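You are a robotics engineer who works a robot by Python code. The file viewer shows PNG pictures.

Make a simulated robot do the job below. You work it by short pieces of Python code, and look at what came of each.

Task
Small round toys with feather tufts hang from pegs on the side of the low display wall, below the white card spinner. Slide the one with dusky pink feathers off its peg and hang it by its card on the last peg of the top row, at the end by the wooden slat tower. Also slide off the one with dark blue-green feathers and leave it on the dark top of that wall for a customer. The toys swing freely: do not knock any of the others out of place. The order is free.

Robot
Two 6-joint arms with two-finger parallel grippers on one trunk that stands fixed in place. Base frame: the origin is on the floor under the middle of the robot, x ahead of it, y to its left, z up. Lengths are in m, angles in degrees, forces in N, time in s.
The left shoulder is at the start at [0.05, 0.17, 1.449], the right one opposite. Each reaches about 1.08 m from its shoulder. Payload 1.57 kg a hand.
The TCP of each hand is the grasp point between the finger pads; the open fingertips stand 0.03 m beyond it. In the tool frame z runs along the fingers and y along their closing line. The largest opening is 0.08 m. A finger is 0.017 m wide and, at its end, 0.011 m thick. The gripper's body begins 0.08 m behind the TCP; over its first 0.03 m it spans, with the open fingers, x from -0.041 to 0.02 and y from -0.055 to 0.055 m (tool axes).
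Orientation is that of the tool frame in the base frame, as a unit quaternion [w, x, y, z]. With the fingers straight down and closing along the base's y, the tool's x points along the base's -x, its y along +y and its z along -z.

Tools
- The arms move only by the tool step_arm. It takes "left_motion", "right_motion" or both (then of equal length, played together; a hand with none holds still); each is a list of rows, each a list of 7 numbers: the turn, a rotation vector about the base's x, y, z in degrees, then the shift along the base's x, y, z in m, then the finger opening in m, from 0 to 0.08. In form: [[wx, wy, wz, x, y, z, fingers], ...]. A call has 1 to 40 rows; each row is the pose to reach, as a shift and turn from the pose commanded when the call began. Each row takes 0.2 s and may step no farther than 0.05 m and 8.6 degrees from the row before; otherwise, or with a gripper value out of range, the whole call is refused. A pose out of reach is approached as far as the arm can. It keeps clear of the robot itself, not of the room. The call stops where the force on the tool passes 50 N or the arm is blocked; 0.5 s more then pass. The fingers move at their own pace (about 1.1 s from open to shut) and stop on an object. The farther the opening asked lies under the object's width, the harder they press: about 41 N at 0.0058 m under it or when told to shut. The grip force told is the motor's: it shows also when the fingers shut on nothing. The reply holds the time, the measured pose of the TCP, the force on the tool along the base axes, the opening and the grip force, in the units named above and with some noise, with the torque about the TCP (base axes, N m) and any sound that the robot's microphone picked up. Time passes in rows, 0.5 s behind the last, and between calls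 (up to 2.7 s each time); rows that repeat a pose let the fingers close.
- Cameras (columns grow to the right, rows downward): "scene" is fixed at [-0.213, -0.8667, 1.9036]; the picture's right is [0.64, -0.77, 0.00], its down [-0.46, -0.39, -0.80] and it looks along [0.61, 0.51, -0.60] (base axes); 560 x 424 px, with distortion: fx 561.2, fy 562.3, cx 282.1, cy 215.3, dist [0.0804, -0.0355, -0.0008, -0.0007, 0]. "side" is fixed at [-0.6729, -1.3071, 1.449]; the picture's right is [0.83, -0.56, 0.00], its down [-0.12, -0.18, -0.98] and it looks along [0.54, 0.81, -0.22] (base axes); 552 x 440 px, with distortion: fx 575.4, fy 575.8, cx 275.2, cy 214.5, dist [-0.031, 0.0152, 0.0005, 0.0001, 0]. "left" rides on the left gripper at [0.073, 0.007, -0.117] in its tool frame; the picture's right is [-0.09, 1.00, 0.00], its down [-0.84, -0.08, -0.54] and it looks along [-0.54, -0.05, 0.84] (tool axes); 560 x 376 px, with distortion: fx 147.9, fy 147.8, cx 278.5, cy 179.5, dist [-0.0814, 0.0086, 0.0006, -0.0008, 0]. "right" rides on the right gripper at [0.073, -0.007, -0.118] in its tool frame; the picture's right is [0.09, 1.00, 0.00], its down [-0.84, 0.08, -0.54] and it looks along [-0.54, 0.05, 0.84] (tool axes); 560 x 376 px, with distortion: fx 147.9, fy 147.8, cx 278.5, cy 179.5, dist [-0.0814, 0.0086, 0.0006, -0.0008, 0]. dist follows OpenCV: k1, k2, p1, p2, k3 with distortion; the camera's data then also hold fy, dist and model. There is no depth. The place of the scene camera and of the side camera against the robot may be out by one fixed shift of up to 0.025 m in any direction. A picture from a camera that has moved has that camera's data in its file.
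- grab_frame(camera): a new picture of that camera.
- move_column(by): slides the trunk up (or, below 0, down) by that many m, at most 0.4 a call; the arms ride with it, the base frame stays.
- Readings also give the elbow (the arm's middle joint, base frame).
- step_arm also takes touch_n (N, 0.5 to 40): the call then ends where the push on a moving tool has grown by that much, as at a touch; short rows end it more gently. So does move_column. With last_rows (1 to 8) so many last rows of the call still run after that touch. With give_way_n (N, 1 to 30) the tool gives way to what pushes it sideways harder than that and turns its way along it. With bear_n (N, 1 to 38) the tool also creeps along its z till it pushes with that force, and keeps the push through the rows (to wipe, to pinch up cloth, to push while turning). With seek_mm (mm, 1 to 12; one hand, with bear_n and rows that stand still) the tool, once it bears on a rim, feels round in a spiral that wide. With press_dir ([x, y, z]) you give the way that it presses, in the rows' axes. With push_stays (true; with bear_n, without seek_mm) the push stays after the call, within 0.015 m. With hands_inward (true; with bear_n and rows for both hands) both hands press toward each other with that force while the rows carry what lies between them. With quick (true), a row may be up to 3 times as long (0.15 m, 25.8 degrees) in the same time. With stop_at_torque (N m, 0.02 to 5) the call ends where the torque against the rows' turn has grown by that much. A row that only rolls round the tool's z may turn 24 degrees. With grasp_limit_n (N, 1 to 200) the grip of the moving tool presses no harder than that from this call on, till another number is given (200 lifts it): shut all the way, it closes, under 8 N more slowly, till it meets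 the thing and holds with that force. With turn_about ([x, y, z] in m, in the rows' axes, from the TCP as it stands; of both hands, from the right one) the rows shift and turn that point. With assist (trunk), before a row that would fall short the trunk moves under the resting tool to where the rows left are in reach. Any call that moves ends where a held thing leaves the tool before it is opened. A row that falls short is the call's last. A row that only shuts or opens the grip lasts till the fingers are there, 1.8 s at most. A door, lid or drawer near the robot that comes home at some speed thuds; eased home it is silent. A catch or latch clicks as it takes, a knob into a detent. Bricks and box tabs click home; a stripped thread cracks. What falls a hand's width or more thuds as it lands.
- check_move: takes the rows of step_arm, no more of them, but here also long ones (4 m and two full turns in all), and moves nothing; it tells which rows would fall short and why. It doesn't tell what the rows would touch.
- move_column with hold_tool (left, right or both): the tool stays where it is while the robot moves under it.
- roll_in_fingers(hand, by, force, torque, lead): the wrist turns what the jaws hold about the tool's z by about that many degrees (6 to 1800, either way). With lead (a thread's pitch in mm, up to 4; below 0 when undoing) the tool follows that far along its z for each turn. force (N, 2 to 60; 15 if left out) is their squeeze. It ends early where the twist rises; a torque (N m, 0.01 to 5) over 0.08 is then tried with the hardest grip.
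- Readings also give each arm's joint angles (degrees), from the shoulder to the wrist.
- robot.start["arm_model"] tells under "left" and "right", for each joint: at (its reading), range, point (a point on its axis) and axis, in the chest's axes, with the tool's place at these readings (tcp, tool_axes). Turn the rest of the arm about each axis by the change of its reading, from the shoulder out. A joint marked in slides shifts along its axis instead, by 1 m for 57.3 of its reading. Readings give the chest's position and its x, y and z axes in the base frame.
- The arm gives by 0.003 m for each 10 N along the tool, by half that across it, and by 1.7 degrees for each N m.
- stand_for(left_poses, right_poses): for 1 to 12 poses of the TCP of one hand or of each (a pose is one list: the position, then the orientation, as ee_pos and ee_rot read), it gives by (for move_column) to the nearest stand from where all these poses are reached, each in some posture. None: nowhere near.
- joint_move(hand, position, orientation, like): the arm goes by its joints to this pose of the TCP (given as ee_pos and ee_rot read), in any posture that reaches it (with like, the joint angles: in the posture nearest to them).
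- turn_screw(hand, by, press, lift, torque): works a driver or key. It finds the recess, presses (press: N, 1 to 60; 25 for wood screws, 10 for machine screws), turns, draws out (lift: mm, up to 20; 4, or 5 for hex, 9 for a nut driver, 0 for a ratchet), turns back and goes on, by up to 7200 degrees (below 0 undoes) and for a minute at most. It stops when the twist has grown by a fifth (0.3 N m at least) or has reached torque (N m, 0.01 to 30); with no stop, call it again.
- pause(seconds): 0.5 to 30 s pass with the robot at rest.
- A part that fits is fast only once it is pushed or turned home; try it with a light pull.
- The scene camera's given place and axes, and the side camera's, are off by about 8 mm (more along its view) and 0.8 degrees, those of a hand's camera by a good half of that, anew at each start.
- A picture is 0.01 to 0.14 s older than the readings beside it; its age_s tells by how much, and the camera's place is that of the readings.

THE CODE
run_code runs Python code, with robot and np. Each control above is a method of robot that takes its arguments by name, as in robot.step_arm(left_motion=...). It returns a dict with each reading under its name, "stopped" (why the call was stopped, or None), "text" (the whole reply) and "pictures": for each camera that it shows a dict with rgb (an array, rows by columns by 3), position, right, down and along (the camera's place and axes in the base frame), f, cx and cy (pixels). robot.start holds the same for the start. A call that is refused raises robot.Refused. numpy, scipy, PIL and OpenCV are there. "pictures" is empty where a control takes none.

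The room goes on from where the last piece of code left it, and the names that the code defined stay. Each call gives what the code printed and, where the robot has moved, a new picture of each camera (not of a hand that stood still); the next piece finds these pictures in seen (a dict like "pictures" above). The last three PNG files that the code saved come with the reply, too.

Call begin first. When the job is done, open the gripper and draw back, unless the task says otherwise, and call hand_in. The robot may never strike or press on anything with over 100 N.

Request:
begin()

```text
The code runs in /workdir/runs/start0.
t: 0.0
left_ee_pos: [0.6508, 0.1695, 1.2275]
left_ee_rot: [-0.001, 0.0, 1.0, 0.001]
left_wrist_force: [0.7, 0.4, -0.6]
left_torque: [-0.02, -0.01, 0.02]
left_grip_width: 0.0802
left_grip_force: 0.0
left_joint angles: [0.0, 0.0, 5.7, 5.7, -0.1, -90.0, 0.0]
left_elbow: [0.5527, 0.1694, 1.4495]
right_ee_pos: [0.7935, -0.1706, 1.2276]
right_ee_rot: [0.0, -0.001, 1.0, 0.0]
right_wrist_force: [-0.1, -0.3, -0.3]
right_torque: [0.01, 0.01, 0.0]
right_grip_width: 0.08
right_grip_force: 0.0
right_joint angles: [0.0, 0.0, 8.8, 10.9, 0.0, -90.0, 0.0]
right_elbow: [0.6895, -0.1696, 1.4484]
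trunk travel left (down, up): [-0.954, 0.016]
chest position: [0.0014, 0.0001, 1.4484]
chest axes: [[1.0, 0.0, -0.0007], [0.0, 1.0, 0.0], [0.0007, 0.0, 1.0]]
at 0 s; pictures: scene, right, left, side
```

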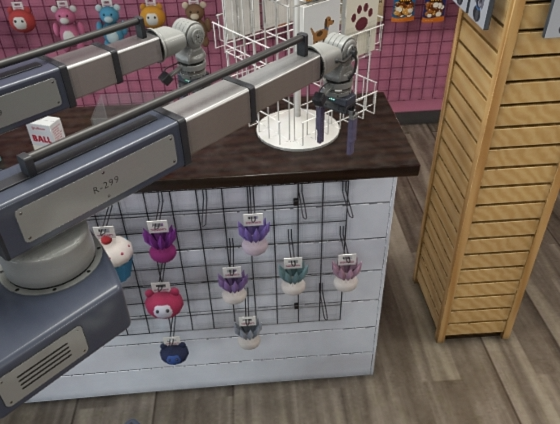

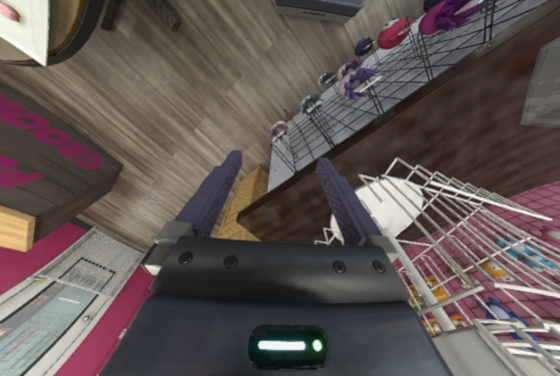

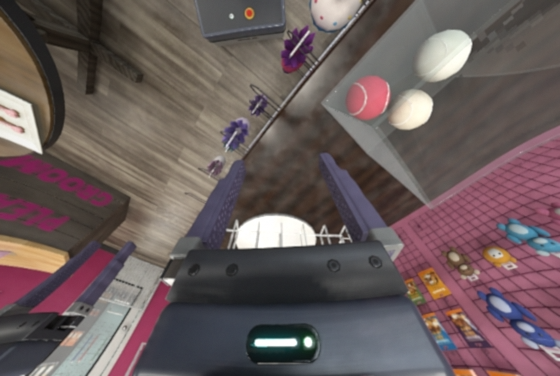

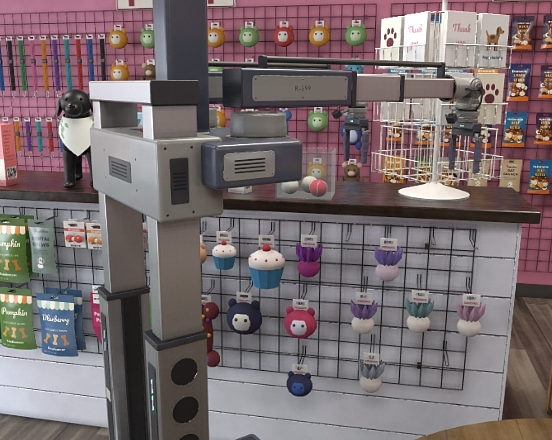

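```python
from PIL import Image
import cv2, json
st=robot.start
print(st.keys())
print(json.dumps(st['arm_model'],default=lambda o:np.array(o).tolist()))
P=st['pictures']
for k,v in P.items():
    print(k,{a:(b if a!='rgb' else b.shape) for a,b in v.items()})
def crop(p,box,s,name):
    im=Image.fromarray(p['rgb']).crop(box)
    im=im.resize((int(im.width*s),int(im.height*s)),Image.LANCZOS); im.save(name)
crop(P['scene'],(130,150,430,390),4,'a.png')
crop(P['side'],(270,180,552,420),4,'b.png')
crop(P['right'],(220,0,500,220),4,'c.png')
```

```text
dict_keys(['stopped', 'text', 't', 'left_ee_pos', 'left_ee_rot', 'left_wrist_force', 'left_torque', 'left_grip_width', 'left_grip_force', 'left_joint angles', 'left_elbow', 'right_ee_pos', 'right_ee_rot', 'right_wrist_force', 'right_torque', 'right_grip_width', 'right_grip_force', 'right_joint angles', 'right_elbow', 'trunk travel left (down, up)', 'chest position', 'chest axes', 'pictures', 'arm_model'])
{"left": {"at": [-0.02, 0.0, 5.74, 5.74, -0.07, -89.99, 0.02], "range": [[-107.0, 107.0], [0.0, 0.0], [0.0, 14.0], [0.0, 14.0], [-164.0, 164.0], [-115.0, 115.0], [-172.0, 172.0]], "point": [[0.049, 0.17, -0.1093], [0.0489, 0.17, 0.0007], [0.4292, 0.1698, 0.001], [0.5495, 0.1698, 0.0011], [0.5495, 0.1698, 0.0011], [0.6495, 0.1698, 0.0012], [0.6495, 0.1698, -0.0638]], "axis": [[-0.0007, 0.0, 1.0], [0.0, 0.0, 0.0], [1.0, -0.0004, 0.0007], [1.0, -0.0004, 0.0007], [-1.0, 0.0004, -0.0007], [-0.0004, -1.0, -0.0012], [-0.001, -0.0012, 1.0]], "slides": [false, false, true, true, false, false, false], "tcp": [0.6497, 0.17, -0.2188], "tool_axes": [[-1.0, 0.0, -0.001], [0.0, 1.0, 0.0012], [0.001, 0.0012, -1.0]]}, "right": {"at": [0.0, 0.0, 8.75, 10.87, 0.0, -90.0, 0.0], "range": [[-107.0, 107.0], [0.0, 0.0], [0.0, 14.0], [0.0, 14.0], [-164.0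, 164.0], [-115.0, 115.0], [-172.0, 172.0]], "point": [[0.049, -0.17, -0.1093], [0.0489, -0.17, 0.0007], [0.4817, -0.17, 0.001], [0.6915, -0.17, 0.0012], [0.6915, -0.17, 0.0012], [0.7915, -0.17, 0.0013], [0.7915, -0.17, -0.0637]], "axis": [[0.0007, 0.0, -1.0], [0.0, 0.0, 0.0], [1.0, 0.0, 0.0007], [1.0, 0.0, 0.0007], [1.0, 0.0, 0.0007], [0.0, -1.0, 0.0001], [0.0007, -0.0001, -1.0]], "slides": [false, false, true, true, false, false, false], "tcp": [0.7916, -0.17, -0.2187], "tool_axes": [[-1.0, 0.0, -0.0007], [0.0, 1.0, -0.0001], [0.0007, -0.0001, -1.0]]}}
scene {'position': array([-0.213 , -0.8667,  1.9036]), 'right': array([ 0.6427, -0.7661,  0.    ]), 'down': array([-0.4615, -0.3872, -0.7982]), 'along': array([ 0.6115,  0.5131, -0.6024]), 'f': 561.2, 'cx': 282.1, 'cy': 215.3, 'fy': 562.3, 'dist': array([ 0.0804, -0.0355, -0.0008, -0.0007,  0.    ]), 'model': 'radial', 'age_s': 0.041, 'rgb': (424, 560, 3)}
right {'position': array([ 0.7185, -0.1769,  1.3445]), 'right': array([-9.03e-02,  9.96e-01,  8.00e-04]), 'down': array([0.8381, 0.0755, 0.5403]), 'along': array([ 0.538 ,  0.0495, -0.8415]), 'f': 147.9, 'cx': 278.5, 'cy': 179.5, 'fy': 147.8, 'dist': array([-0.0814,  0.0086,  0.0006, -0.0008,  0.    ]), 'model': 'radial', 'age_s': 0.031, 'rgb': (376, 560, 3)}
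left {'position': array([0.5803, 0.1763, 1.346 ]), 'right': array([ 9.140e-02,  9.958e-01, -6.000e-04]), 'down': array([ 0.8383, -0.0767,  0.5398]), 'along': array([ 0.5374, -0.0499, -0.8418]), 'f': 147.9, 'cx': 278.5, 'cy': 179.5, 'fy': 147.8, 'dist': array([-0.0814,  0.0086,  0.0006, -0.0008,  0.    ]), 'model': 'radial', 'age_s': 0.042, 'rgb': (376, 560, 3)}
side {'position': array([-0.6729, -1.3071,  1.449 ]), 'right': array([ 0.8304, -0.5572,  0.    ]), 'down': array([-0.1225, -0.1825, -0.9755]), 'along': array([ 0.5436,  0.8101, -0.2198]), 'f': 575.4, 'cx': 275.2, 'cy': 214.5, 'fy': 575.8, 'dist': array([-0.031 ,  0.0152,  0.0005,  0.0001,  0.    ]), 'model': 'radial', 'age_s': 0.035, 'rgb': (440, 552, 3)}
at 0 s; pictures: a.png, b.png, c.png
```

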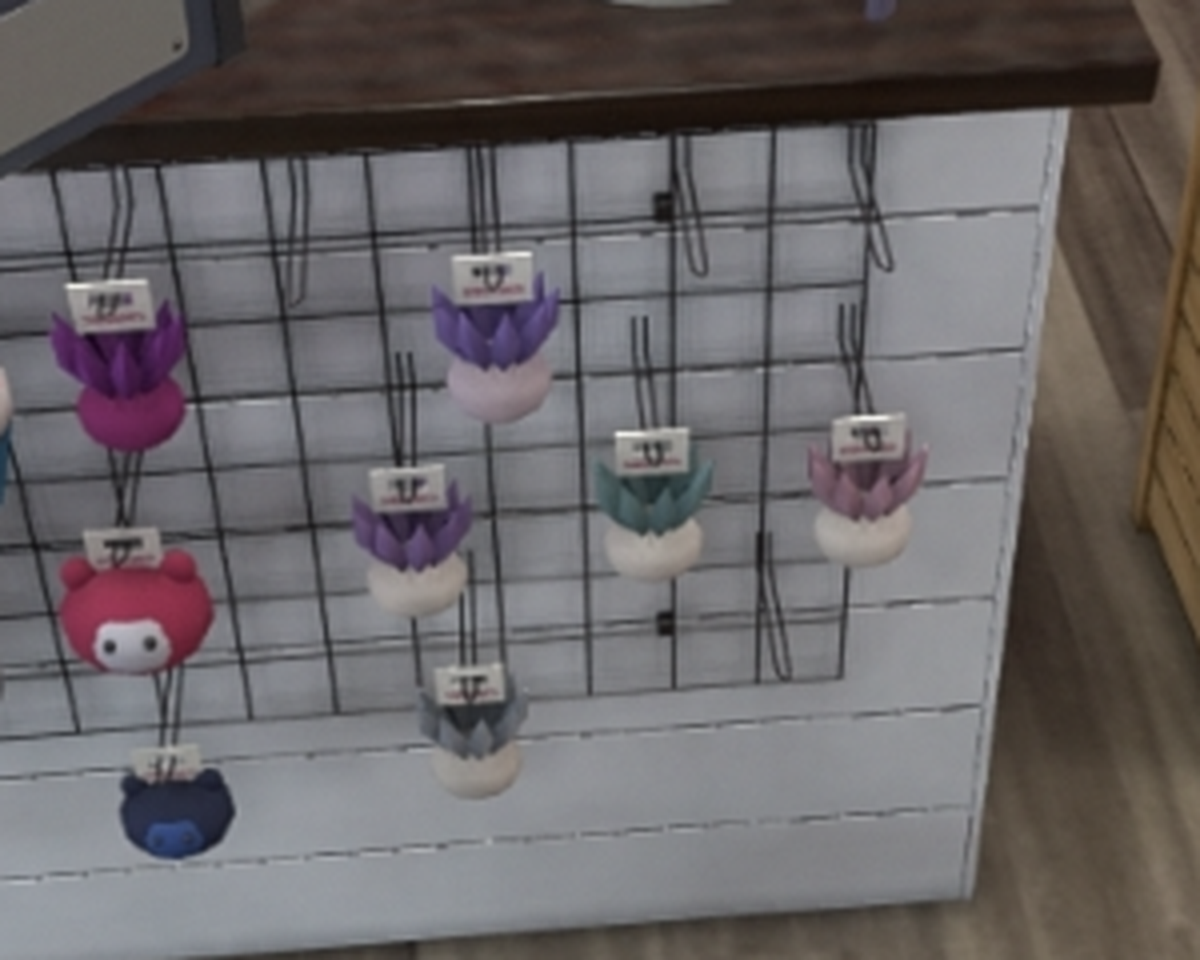

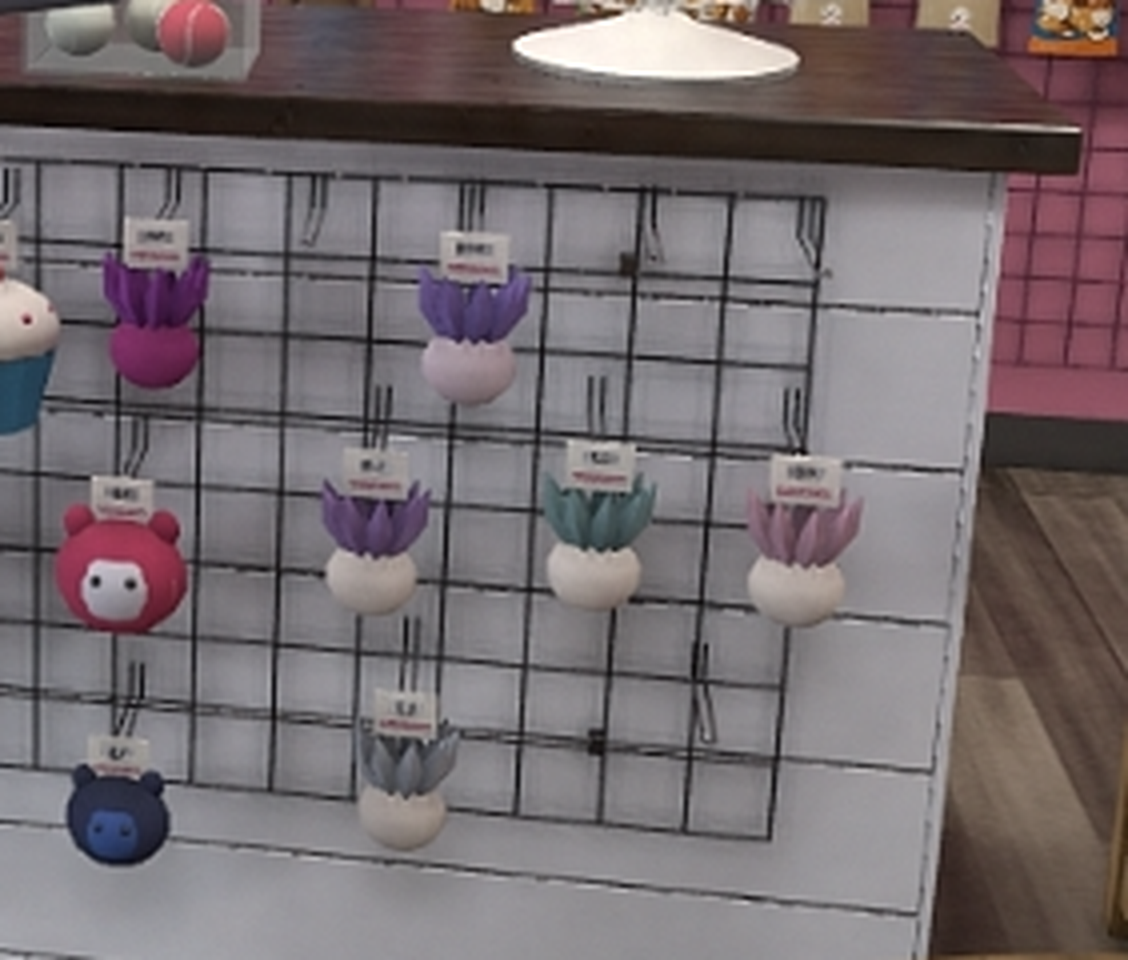

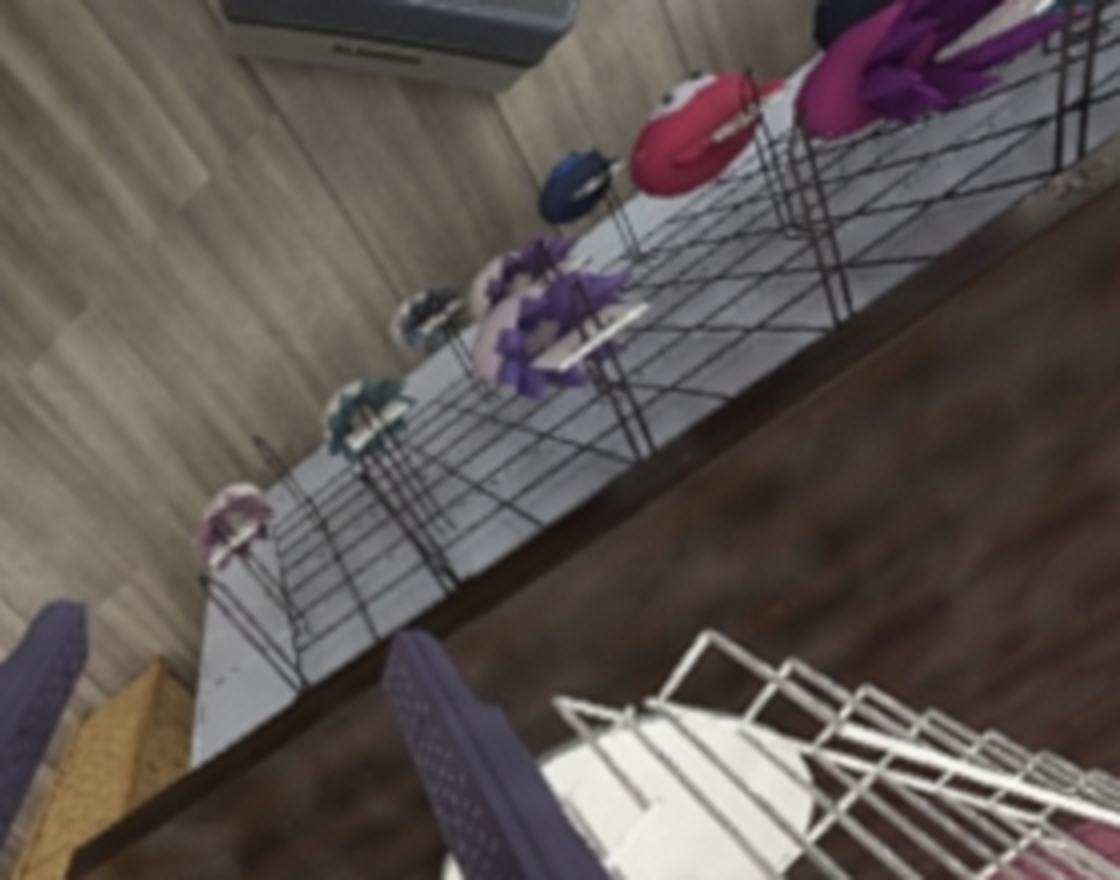

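```python
from scipy.spatial.transform import Rotation as R
from scipy.optimize import least_squares
np.set_printoptions(precision=4,suppress=True)
def K(p): return np.array([[p['f'],0,p['cx']],[0,p['fy'],p['cy']],[0,0,1.]])
def CR(p): return np.array([p['right'],p['down'],p['along']])
def ray(p,uv):
    x=cv2.undistortPointsIter(np.array([[uv]],float),K(p),np.array(p['dist'],float),None,None,(cv2.TERM_CRITERIA_COUNT|cv2.TERM_CRITERIA_EPS,100,1e-9))[0,0]
    d=CR(p).T@np.array([x[0],x[1],1]); return np.array(p['position']),d/np.linalg.norm(d)
def proj(p,X):
    X=np.atleast_2d(X); c=(X-p['position'])@CR(p).T
    return cv2.projectPoints(c,np.zeros(3),np.zeros(3),K(p),np.array(p['dist'],float))[0][:,0]
def tri(obs):
    A=np.zeros((3,3));b=np.zeros(3)
    for p,uv in obs:
        o,d=ray(p,uv);M=np.eye(3)-np.outer(d,d);A+=M;b+=M@o
    X=np.linalg.solve(A,b)
    r=least_squares(lambda X:np.concatenate([proj(p,X)[0]-uv for p,uv in obs]),X)
    return r.x,r.fun.round(1)
def onplane(p,uv,n,c):
    o,d=ray(p,uv);n=np.array(n);return o+d*(c-n@o)/(n@d)
a=lambda x,y:(P['scene'],np.array([130+x/4-.375,150+y/4-.375]))
b=lambda x,y:(P['side'],np.array([270+x/4-.375,180+y/4-.375]))
c=lambda x,y:(P['right'],np.array([220+x/4-.375,0+y/4-.375]))
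pts={'pinkcard':[a(868,437),b(806,481),c(233,545)],
'tealcard':[a(652,451),b(600,466),c(378,425)],
'purp2card':[a(407,488),b(376,474)],
'purp1card':[a(492,277),b(475,256),c(592,338)],
'pinkball':[a(863,531),b(796,590)],
'tealball':[a(654,545),b(594,574)],
'lastpegtip':[a(886,270),b(826,275),c(203,580)],
'peg2tip':[a(701,275),b(657,260),c(362,470)],
'cornertop':[a(1158,62),b(1080,130),c(72,850)],
'gridBR':[a(841,677),b(770,838)],
'pinkpegtop':[a(848,305),b(793,390)],
'tealpegtop':[a(640,317),b(597,377)],
'magcard':[a(108,305),b(157,243)],
'wallbot':[a(972,897)],
}
for k,v in pts.items():
    if len(v)>1: print(k,*tri(v), tri(v[:2])[0])
```

```text
pinkcard [ 0.9002 -0.1701  0.7475] [-5.6  1.6  3.8 -0.9 -1.9  2.1] [ 0.9132 -0.1651  0.7408]
tealcard [ 0.7746 -0.0529  0.7528] [-6.8  1.4  3.3 -1.4 -3.8  2.6] [ 0.792  -0.0467  0.7418]
purp2card [0.658  0.0873 0.7193] [-4.7  0.1  5.3  0.4] [0.658  0.0873 0.7193]
purp1card [0.6891 0.0272 0.9368] [-7.5 -0.3  2.  -2.6 -4.8  1.3] [0.7062 0.0304 0.9236]
pinkball [ 0.9114 -0.1672  0.6429] [-5.2  0.4  5.3 -0.3] [ 0.9114 -0.1672  0.6429]
tealball [ 0.7915 -0.0488  0.6432] [-5.1  0.3  5.4  0.1] [ 0.7915 -0.0488  0.6432]
lastpegtip [ 0.8704 -0.1921  0.9372] [-5.7  1.8  3.2 -0.8 -2.   2.3] [ 0.8836 -0.1882  0.9325]
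peg2tip [ 0.7818 -0.0941  0.9406] [-6.   0.6  3.4 -0.7 -2.3  1.4] [ 0.7898 -0.0938  0.937 ]
cornertop [ 1.0658 -0.2778  1.0409] [-6.7  4.5  2.   1.6 -3.3  7.3] [ 1.0801 -0.2771  1.047 ]
gridBR [ 1.0044 -0.0963  0.3456] [-5.7  0.5  5.6 -0.2] [ 1.0044 -0.0963  0.3456]
pinkpegtop [ 0.9916 -0.0873  0.7848] [-4.6  0.4  4.9 -0.3] [ 0.9916 -0.0873  0.7848]
tealpegtop [0.8717 0.0317 0.7852] [-4.7  0.3  5.2  0. ] [0.8717 0.0317 0.7852]
magcard [0.5131 0.2201 0.9194] [-3.9 -0.1  4.9  0.8] [0.5131 0.2201 0.9194]
at 0 s; pictures: none, as the robot has not moved
```

```python
S=P['scene'];D=P['side']
u=np.array([1,-1,0])/2**.5; n=np.array([1,1,0])/2**.5; ez=np.array([0,0,1.])
W=np.array([u,n,ez])
for nm,uv in dict(t1=(437,338),t2=(508,336),t3=(417,275),wb=(373,374),wb2=(40,399)).items():
    X=onplane(S,uv,ez,0);print(nm,X,W@X)
for nm,uv in dict(c=(419,166),c2=(175,179),cb=(386,92),spL=(256,130),spR=(341,130),spF=(298,149)).items():
    X=onplane(S,uv,ez,1.045);print(nm,X,W@X)
for nm,uv in dict(c=(540,212),c2=(225,197),spL=(398,192),spR=(470,195),box1=(276,198),box2=(332,200)).items():
    X=onplane(D,uv,ez,1.045);print(nm,X,W@X)
for k,v in pts.items():
    if len(v)>1: print(k,W@tri(v)[0])
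crop(S,(0,0,560,424),2.2,'a.png');crop(D,(0,0,552,440),2.2,'b.png');crop(P['left'],(0,0,560,376),2.2,'c.png')
```

```text
t1 [ 1.4754 -0.3275  0.    ] [1.2749 0.8117 0.    ]
t2 [ 1.6843 -0.5538  0.    ] [1.5826 0.7994 0.    ]
t3 [ 1.7729 -0.066  -0.    ] [ 1.3004  1.207  -0.    ]
wb [ 1.1363 -0.2184  0.    ] [0.9579 0.649  0.    ]
wb2 [0.2125 0.7145 0.    ] [-0.3549  0.6555  0.    ]
c [ 1.0887 -0.2852  1.045 ] [0.9715 0.5682 1.045 ]
c2 [0.5956 0.1985 1.045 ] [0.2808 0.5615 1.045 ]
cb [1.4505 0.0479 1.045 ] [0.9919 1.0595 1.045 ]
spL [0.9485 0.2159 1.045 ] [0.5181 0.8233 1.045 ]
spR [1.1214 0.0094 1.045 ] [0.7863 0.7996 1.045 ]
spF [0.9422 0.0402 1.045 ] [0.6378 0.6946 1.045 ]
c [ 1.0684 -0.2701  1.045 ] [0.9464 0.5645 1.045 ]
c2 [0.3361 0.5293 1.045 ] [-0.1366  0.6119  1.045 ]
spL [0.9419 0.246  1.045 ] [0.492 0.84  1.045]
spR [1.1238 0.0505 1.045 ] [0.7589 0.8304 1.045 ]
box1 [0.4817 0.4083 1.045 ] [0.0519 0.6293 1.045 ]
box2 [0.6281 0.265  1.045 ] [0.2568 0.6315 1.045 ]
pinkcard [0.7568 0.5162 0.7475]
tealcard [0.5851 0.5104 0.7528]
purp2card [0.4036 0.527  0.7193]
purp1card [0.4681 0.5065 0.9368]
pinkball [0.7626 0.5262 0.6429]
tealball [0.5942 0.5252 0.6432]
lastpegtip [0.7513 0.4796 0.9372]
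peg2tip [0.6194 0.4862 0.9406]
cornertop [0.9501 0.5572 1.0409]
gridBR [0.7783 0.6421 0.3456]
pinkpegtop [0.7629 0.6395 0.7848]
tealpegtop [0.594  0.6388 0.7852]
magcard [0.2072 0.5184 0.9194]
at 0 s; pictures: a.png, b.png, c.png
```

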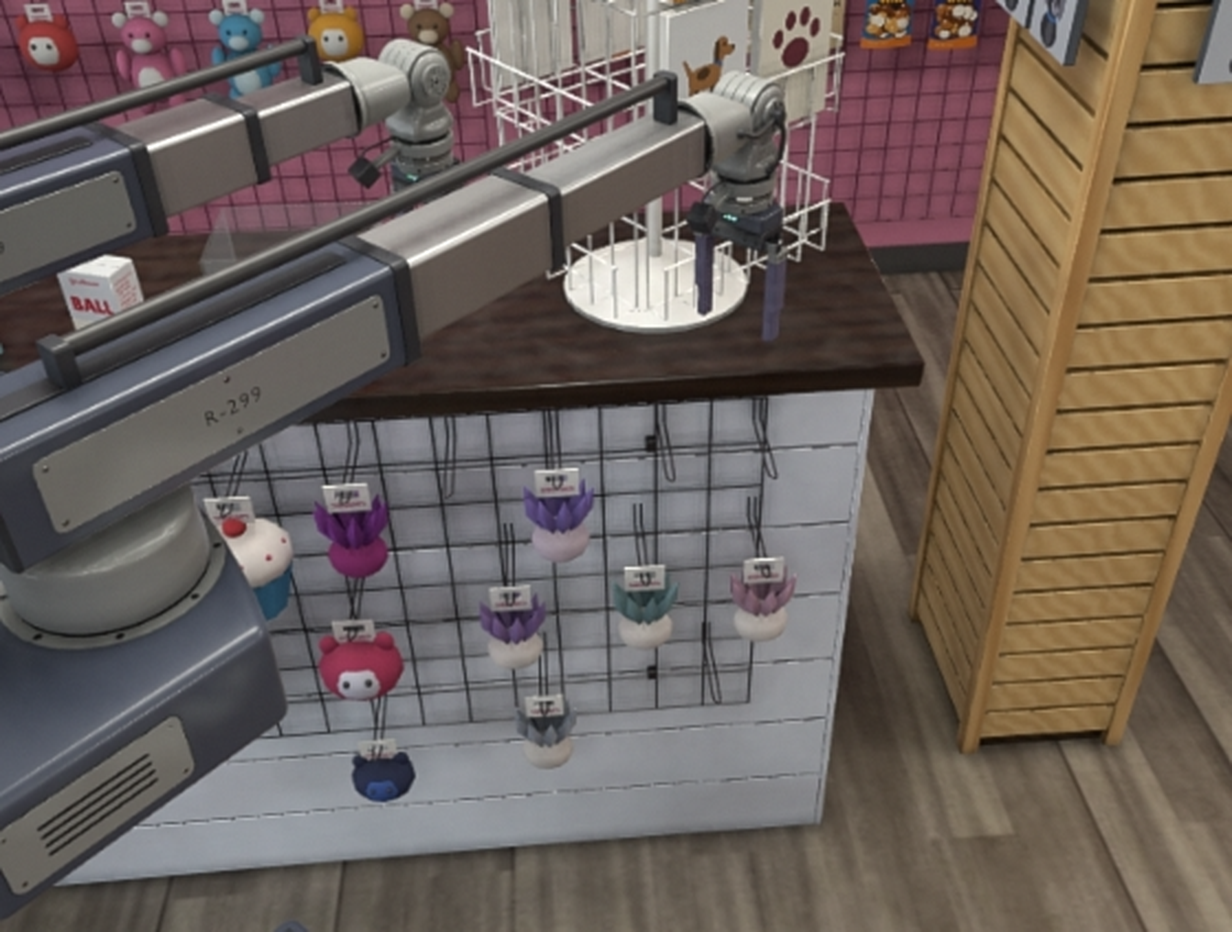

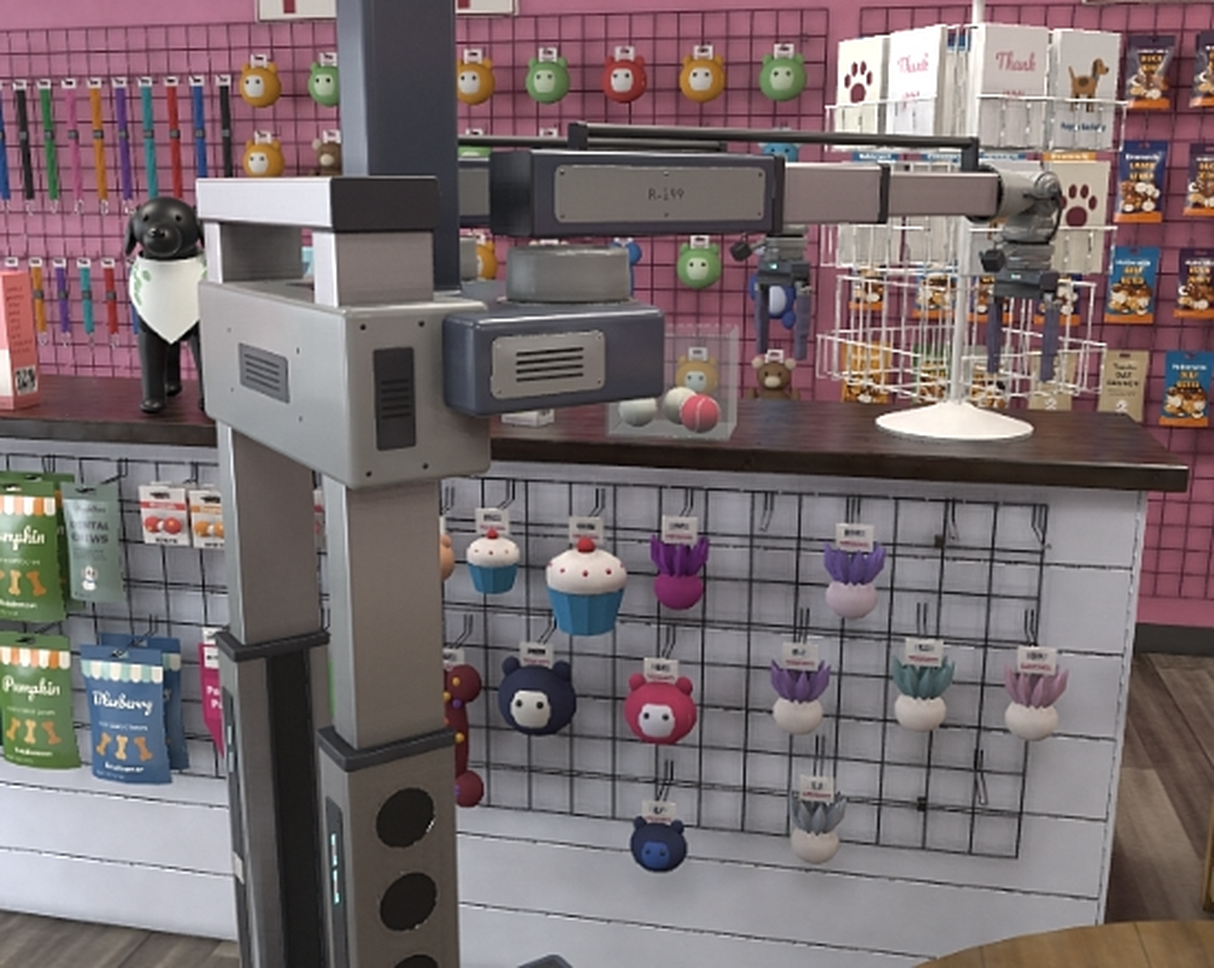

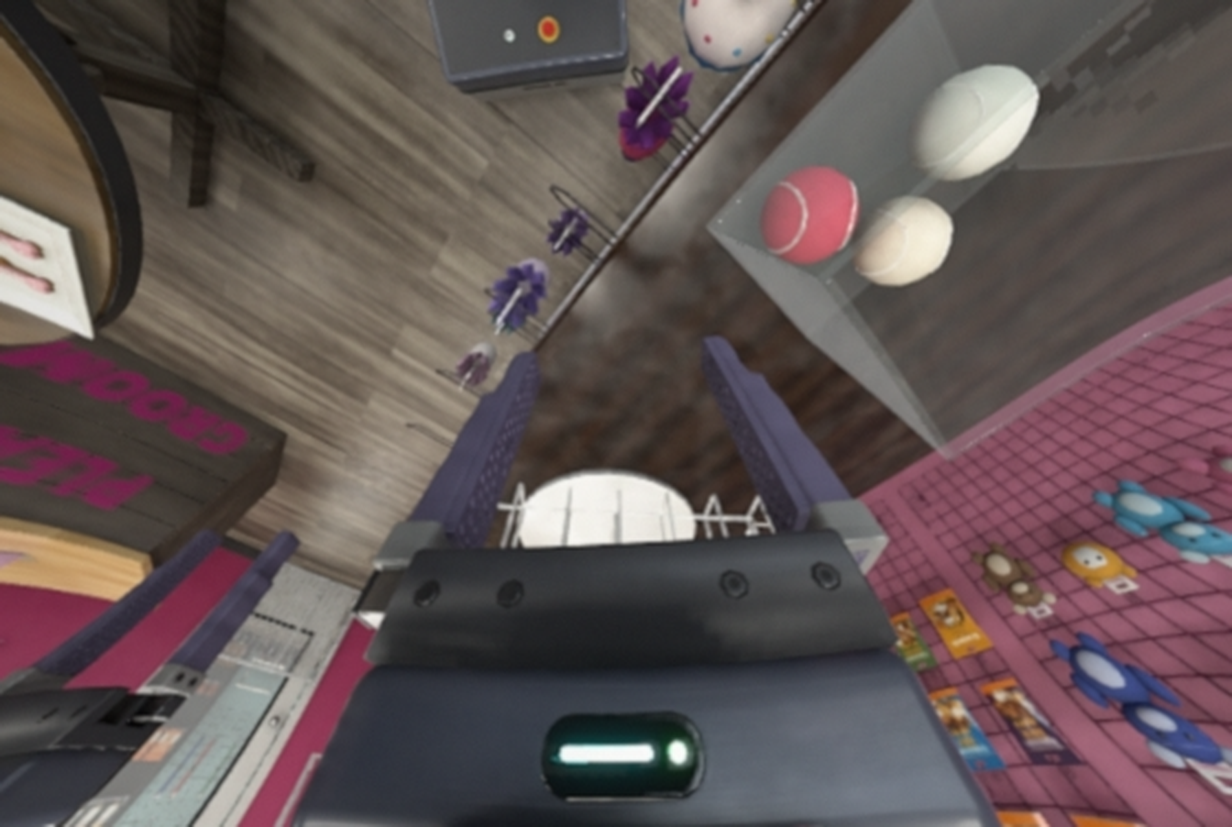

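```python
L=P['left'];Rr=P['right']
for nm,o in dict(darkbot=[(L,(130,197)),(Rr,(121,168))],darktop=[(L,(70,255)),(Rr,(34,219))],paper=[(L,(42,153)),(Rr,(47,65))]).items():
    X,e=tri([(p,np.array(q,float)) for p,q in o]);print(nm,X,W@X,e)
print(onplane(L,(130,197),ez,0),onplane(Rr,(121,168),ez,0))
for z in (0.7,0.8,0.9):
    print(z,[onplane(L,q,ez,z)[:2] for q in [(20,10),(50,55),(64,100),(55,140)]])
crop(Rr,(0,0,560,376),2.2,'c.png')
```

```text
darkbot [ 1.6984 -2.1408 -0.2064] [ 2.7148 -0.3128 -0.2064] [ 0.7  1.2 -0.4 -1.1]
darktop [ 1.6861 -2.0547  0.704 ] [ 2.6451 -0.2606  0.704 ] [-0.6 -1.3  0.3  1.1]
paper [ 0.6805 -0.9672  0.7908] [ 1.1651 -0.2027  0.7908] [ 0.1  0.1 -0.1 -0.1]
[ 1.5308 -1.8306  0.    ] [ 1.5822 -1.8812  0.    ]
0.7 [array([ 0.2486, -0.6505]), array([ 0.3447, -0.6822]), array([ 0.486 , -0.7713]), array([ 0.6413, -0.9974])]
0.8 [array([ 0.3   , -0.5225]), array([ 0.3811, -0.5493]), array([ 0.5006, -0.6246]), array([ 0.6318, -0.8157])]
0.9 [array([ 0.3513, -0.3945]), array([ 0.4176, -0.4164]), array([ 0.5152, -0.4779]), array([ 0.6224, -0.634 ])]
at 0 s; pictures: c.png
```

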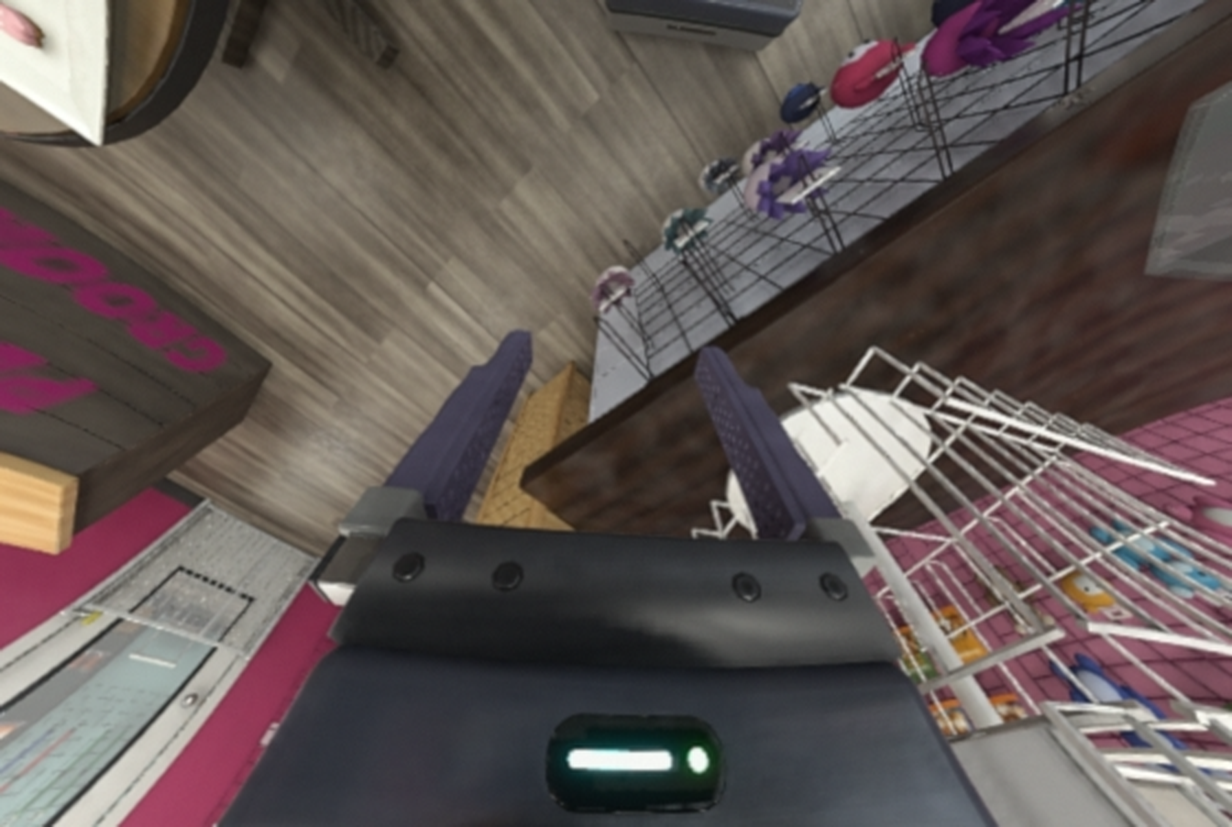

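```python
AM=st['arm_model']
last=dict(st)
def upd(r):
    global last
    last={**last,**{k:v for k,v in r.items() if k!='pictures'}}
    return r
def q2R(q): return R.from_quat([q[1],q[2],q[3],q[0]])
def R2q(r):
    q=r.as_quat(); return [float(q[3]),float(q[0]),float(q[1]),float(q[2])]
def pose(h): return np.array(last[h+'_ee_pos']),q2R(last[h+'_ee_rot'])
def B(a,b,c): return W.T@np.array([a,b,c],float)
def ori(z,x):
    z=np.array(z,float);z/=np.linalg.norm(z);x=np.array(x,float);x=x-z*(x@z);x/=np.linalg.norm(x)
    return R.from_matrix(np.array([x,np.cross(z,x),z]).T)
def fk(h,q):
    m=AM[h];p=np.array(m['tcp']);Rm=np.array(m['tool_axes']).T
    for i in range(6,-1,-1):
        d=q[i]-m['at'][i];ax=np.array(m['axis'][i]);pt=np.array(m['point'][i])
        if m['slides'][i]: p=p+ax*d/57.3
        elif np.linalg.norm(ax)>0:
            r=R.from_rotvec(ax*np.radians(d)).as_matrix();p=pt+r@(p-pt);Rm=r@Rm
    return p,R.from_matrix(Rm)
def ik(h,p,r):
    out=[]
    for j5 in(-120,-60,60,120):
      for j6 in(-60,60):
        for j7 in(-100,0,100):
            def f(v):
                pp,rr=fk(h,[v[0],0,v[1],v[1],v[2],v[3],v[4]])
                return np.r_[pp+[0,0,v[5]]-p,(rr*r.inv()).as_rotvec()]
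            s=least_squares(f,[0,7,j5,j6,j7,p[2]])
            v=s.x.copy();v[[0,2,3,4]]=(v[[0,2,3,4]]+180)%360-180
            if s.cost<1e-8 and abs(v[0])<107 and not any(np.allclose(v,o,atol=.5) for o in out): out.append(v)
    return out
RF=ori(n,ez)
print(ik('right',B(.70,.33,1.449),RF))
print(ik('right',B(.76,.50,.75),RF))
print(ik('left',B(.59,.50,.75),RF))
print(ik('left',B(.59,.36,.75),ori(u+.5*n,ez)))
def rows_to(h,p,r=None,g=None,step=.03,ast=6,N=None):
    p0,r0=pose(h)
    if r is None: r=r0
    if g is None: g=G[h]
    dp=np.array(p)-p0;w=np.degrees((r*r0.inv()).as_rotvec())
    if N is None: N=max(1,int(np.ceil(max(np.linalg.norm(dp)/step,np.linalg.norm(w)/ast))))
    return [[*map(float,w*(i+1)/N),*map(float,dp*(i+1)/N),g] for i in range(N)]
G={'left':.08,'right':.08}
def show(h):
    p,r=pose(h);m=W@r.as_matrix()
    print(h,'unz',W@p,'toolz',m[:,2].round(3),'toolx',m[:,0].round(3),'F',(W@np.array(last[h+'_wrist_force'])).round(1),'w',last[h+'_grip_width'],'gf',last[h+'_grip_force'],'q',last[h+'_joint angles'],'chest',last['chest position'][2])
def go(h,p,r=None,g=None,step=.03,ast=6,hold=0,**kw):
    rows=rows_to(h,p,r,g,step,ast); rows+= [rows[-1]]*hold
    if g is not None: G[h]=g
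    res=upd(robot.step_arm(**{h+'_motion':rows},**kw))
    if res['stopped']: print('STOPPED',res['stopped'])
    for l in res['text'].split('\n'):
        if 'sound' in l or 'heard' in l or 'short' in l: print(l)
    show(h);return res
print(robot.check_move(left_motion=rows_to('left',[.44,0.0,1.2275]))['text'])
```

```text
[array([ 25.2632,   5.1284, -90.0244,  70.2632, -89.9614,   1.4479]), array([ 25.2603,   5.1309,  89.9757, -70.2603,  90.0385,   1.4479])]
[array([ 13.8627,   8.791 , -90.0274,  58.8627, -89.9545,   0.7488]), array([ 13.8617,   8.7933,  89.9727, -58.8617,  90.0455,   0.7488])]
[array([-34.497 ,   8.2208, -89.9724, -79.5071, -90.0364,   0.7489]), array([-34.5   ,   8.2171,  90.0277,  79.4956,  89.9633,   0.7489])]
[array([-32.4247,   2.5897, -89.844 , -14.    , -90.1427,   0.749 ]), array([-32.417 ,   2.5888,  90.1564,  13.9778,  89.8567,   0.749 ])]
every row is in reach
at 0 s; pictures: scene, side
```

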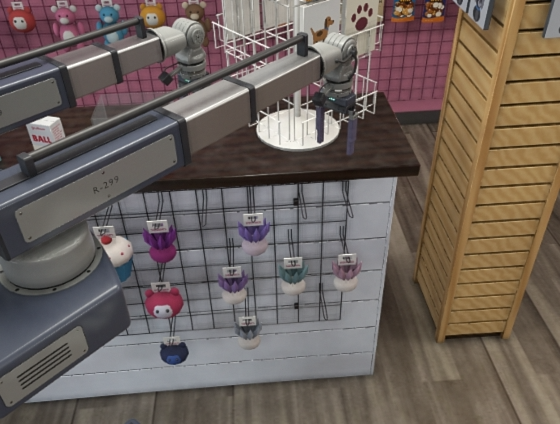

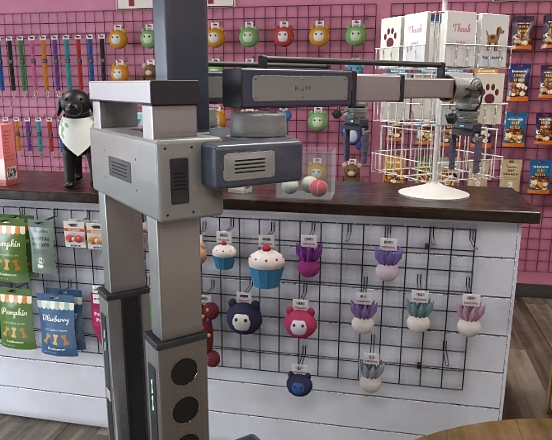

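```python
def jrows(h,q1,N,g=None):
    q0=np.array(last[h+'_joint angles']);p0,r0=fk(h,q0);rows=[]
    for i in range(1,N+1):
        p,r=fk(h,q0+(np.array(q1)-q0)*i/N)
        rows.append([*map(float,np.degrees((r*r0.inv()).as_rotvec())),*map(float,p-p0),G[h] if g is None else g])
    return rows
r1=jrows('right',[22,0,4,4,0,-90,0],14)
l1=rows_to('left',[.44,0.0,1.2275],N=14)
print(robot.check_move(left_motion=l1,right_motion=r1)['text'])
res=upd(robot.step_arm(left_motion=l1,right_motion=r1));print(res['stopped']);show('left');show('right')
r2=jrows('right',[25.26,0,5.13,5.13,90,-70.26,90],30)
print(robot.check_move(right_motion=r2)['text'])
```

```text
every row is in reach
None
left unz [0.3123 0.3112 1.2292] toolz [-0.003 -0.    -1.   ] toolx [-0.707 -0.707  0.002] F [-0.6  0.9 -0.1] w 0.0802 gf 0.1 q [-23.5, 0.0, 0.7, 0.7, -0.1, -90.1, 23.5] chest 1.4478
right unz [0.6511 0.1254 1.2294] toolz [-0.001  0.002 -1.   ] toolx [-0.92  -0.392  0.   ] F [-0.   0.6 -0.3] w 0.08 gf 0.1 q [22.0, 0.0, 3.0, 4.9, 0.1, -90.0, -0.2] chest 1.4478
every row is in reach
at 4 s; pictures: scene, right, left, side
```

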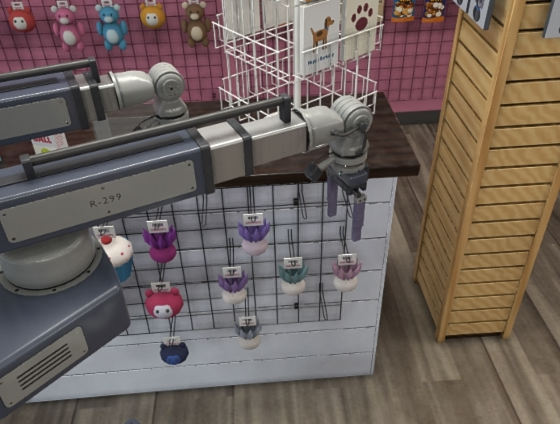

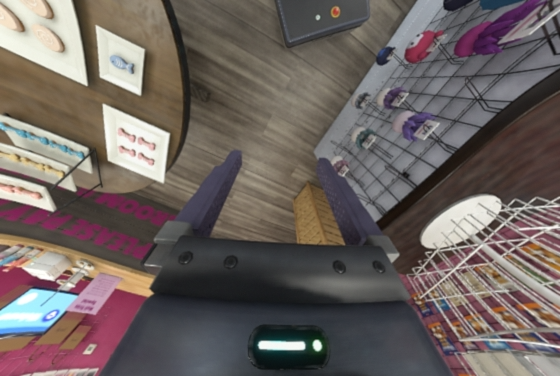

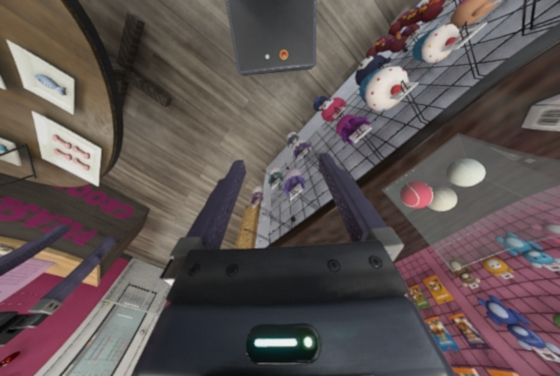

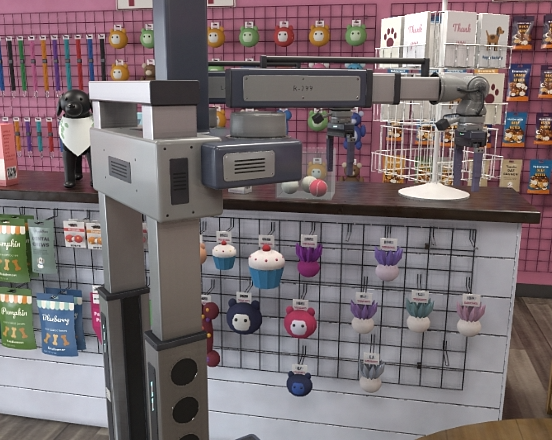

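```python
P1=dict(seen)
X,e=tri([(L,np.array([42,153.])),(Rr,np.array([47,65.])),(P1['right'],np.array([165,183.])),(P1['left'],np.array([98,186.]))]);print(X,e)
for z in (X[2]-.02,):
    print(z,[onplane(P1['right'],q,ez,z)[:2] for q in [(168,5),(184,50),(190,100),(183,145),(160,180)]])
    print(z,[onplane(P1['left'],q,ez,z)[:2] for q in [(95,5),(115,50),(124,100),(118,150)]])
res=upd(robot.step_arm(right_motion=r2));print(res['stopped']);show('left');show('right')
```

```text
[ 0.6813 -0.9738  0.7876] [ 0.2  0.2 -0.4  0.3 -0.  -1.1  0.3  0.5]
0.7675941994598087 [array([ 0.1678, -0.5906]), array([ 0.2822, -0.6037]), array([ 0.4191, -0.664 ]), array([ 0.5571, -0.7895]), array([ 0.6714, -1.0141])]
0.7675941994598087 [array([ 0.0765, -0.5099]), array([ 0.1813, -0.5176]), array([ 0.3298, -0.5734]), array([ 0.5139, -0.7323])]
None
left unz [0.3123 0.3113 1.2296] toolz [-0.003 -0.    -1.   ] toolx [-0.707 -0.707  0.002] F [ 0.8  0.1 -0.2] w 0.0802 gf 0.1 q [-23.5, 0.0, 0.7, 0.7, 0.0, -90.1, 23.5] chest 1.4482
right unz [0.7023 0.3281 1.448 ] toolz [-0.006  1.    -0.002] toolx [0.006 0.002 1.   ] F [ 0.4 -0.2  0. ] w 0.08 gf 0.1 q [25.4, 0.0, 4.2, 6.0, 89.8, -70.5, 90.4] chest 1.4482
at 10 s; pictures: scene, right, side
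```

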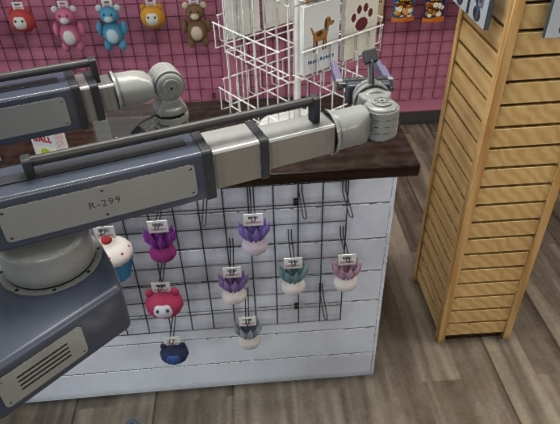

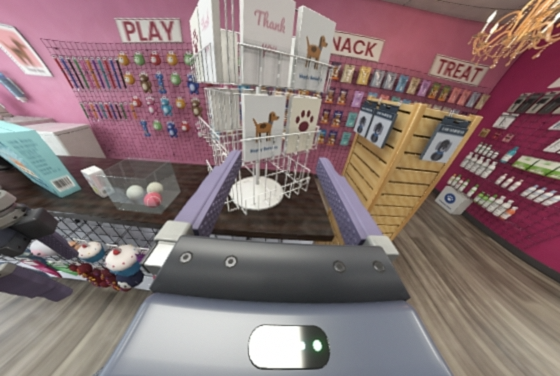

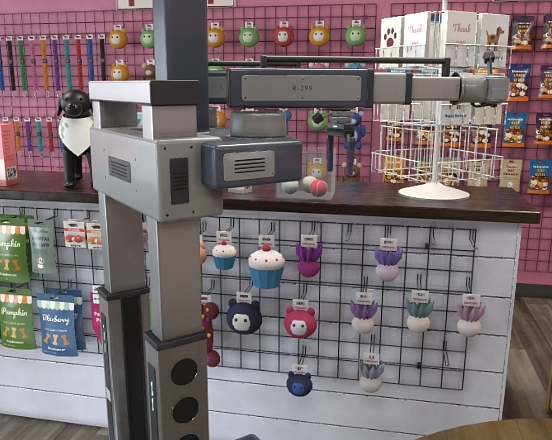

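```python
def col(by,**kw):
    res=upd(robot.move_column(by=float(by),**kw))
    if res['stopped']: print('STOPPED',res['stopped'])
    show('left');show('right');return res
V={}
def snap(name,cam='right'):
    r=upd(robot.grab_frame(camera=cam));p=r['pictures'][cam];p['ee']=pose('right');V[name]=p;return p
col(-.27);snap('h118');col(-.23);snap('h95')
crop(V['h118'],(0,0,560,376),2.2,'a.png');crop(V['h95'],(0,0,560,376),2.2,'b.png')
```

```text
left unz [0.3119 0.3113 0.957 ] toolz [-0.003 -0.    -1.   ] toolx [-0.707 -0.707  0.002] F [-0.8 -0.2 -0.1] w 0.0802 gf 0.0 q [-23.5, 0.0, 0.7, 0.7, -0.1, -90.1, 23.5] chest 1.1785
right unz [0.7016 0.3297 1.1784] toolz [-0.001  1.     0.001] toolx [ 0.006 -0.001  1.   ] F [ 0.1 -0.1  0.2] w 0.08 gf 0.1 q [25.4, 0.0, 4.2, 6.0, 90.0, -70.5, 90.3] chest 1.1785
left unz [0.3108 0.3108 0.7294] toolz [-0.003 -0.    -1.   ] toolx [-0.707 -0.707  0.002] F [ 0.6 -1.  -0.4] w 0.0802 gf 0.0 q [-23.5, 0.0, 0.7, 0.7, 0.0, -90.1, 23.5] chest 0.9486
right unz [0.6998 0.3291 0.9485] toolz [-0.003  1.    -0.001] toolx [0.005 0.001 1.   ] F [ 0.8  0.1 -0.4] w 0.08 gf 0.1 q [25.4, 0.0, 4.2, 6.0, 89.9, -70.6, 90.3] chest 0.9486
at 17 s; pictures: scene, right, left, side, a.png, b.png
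```

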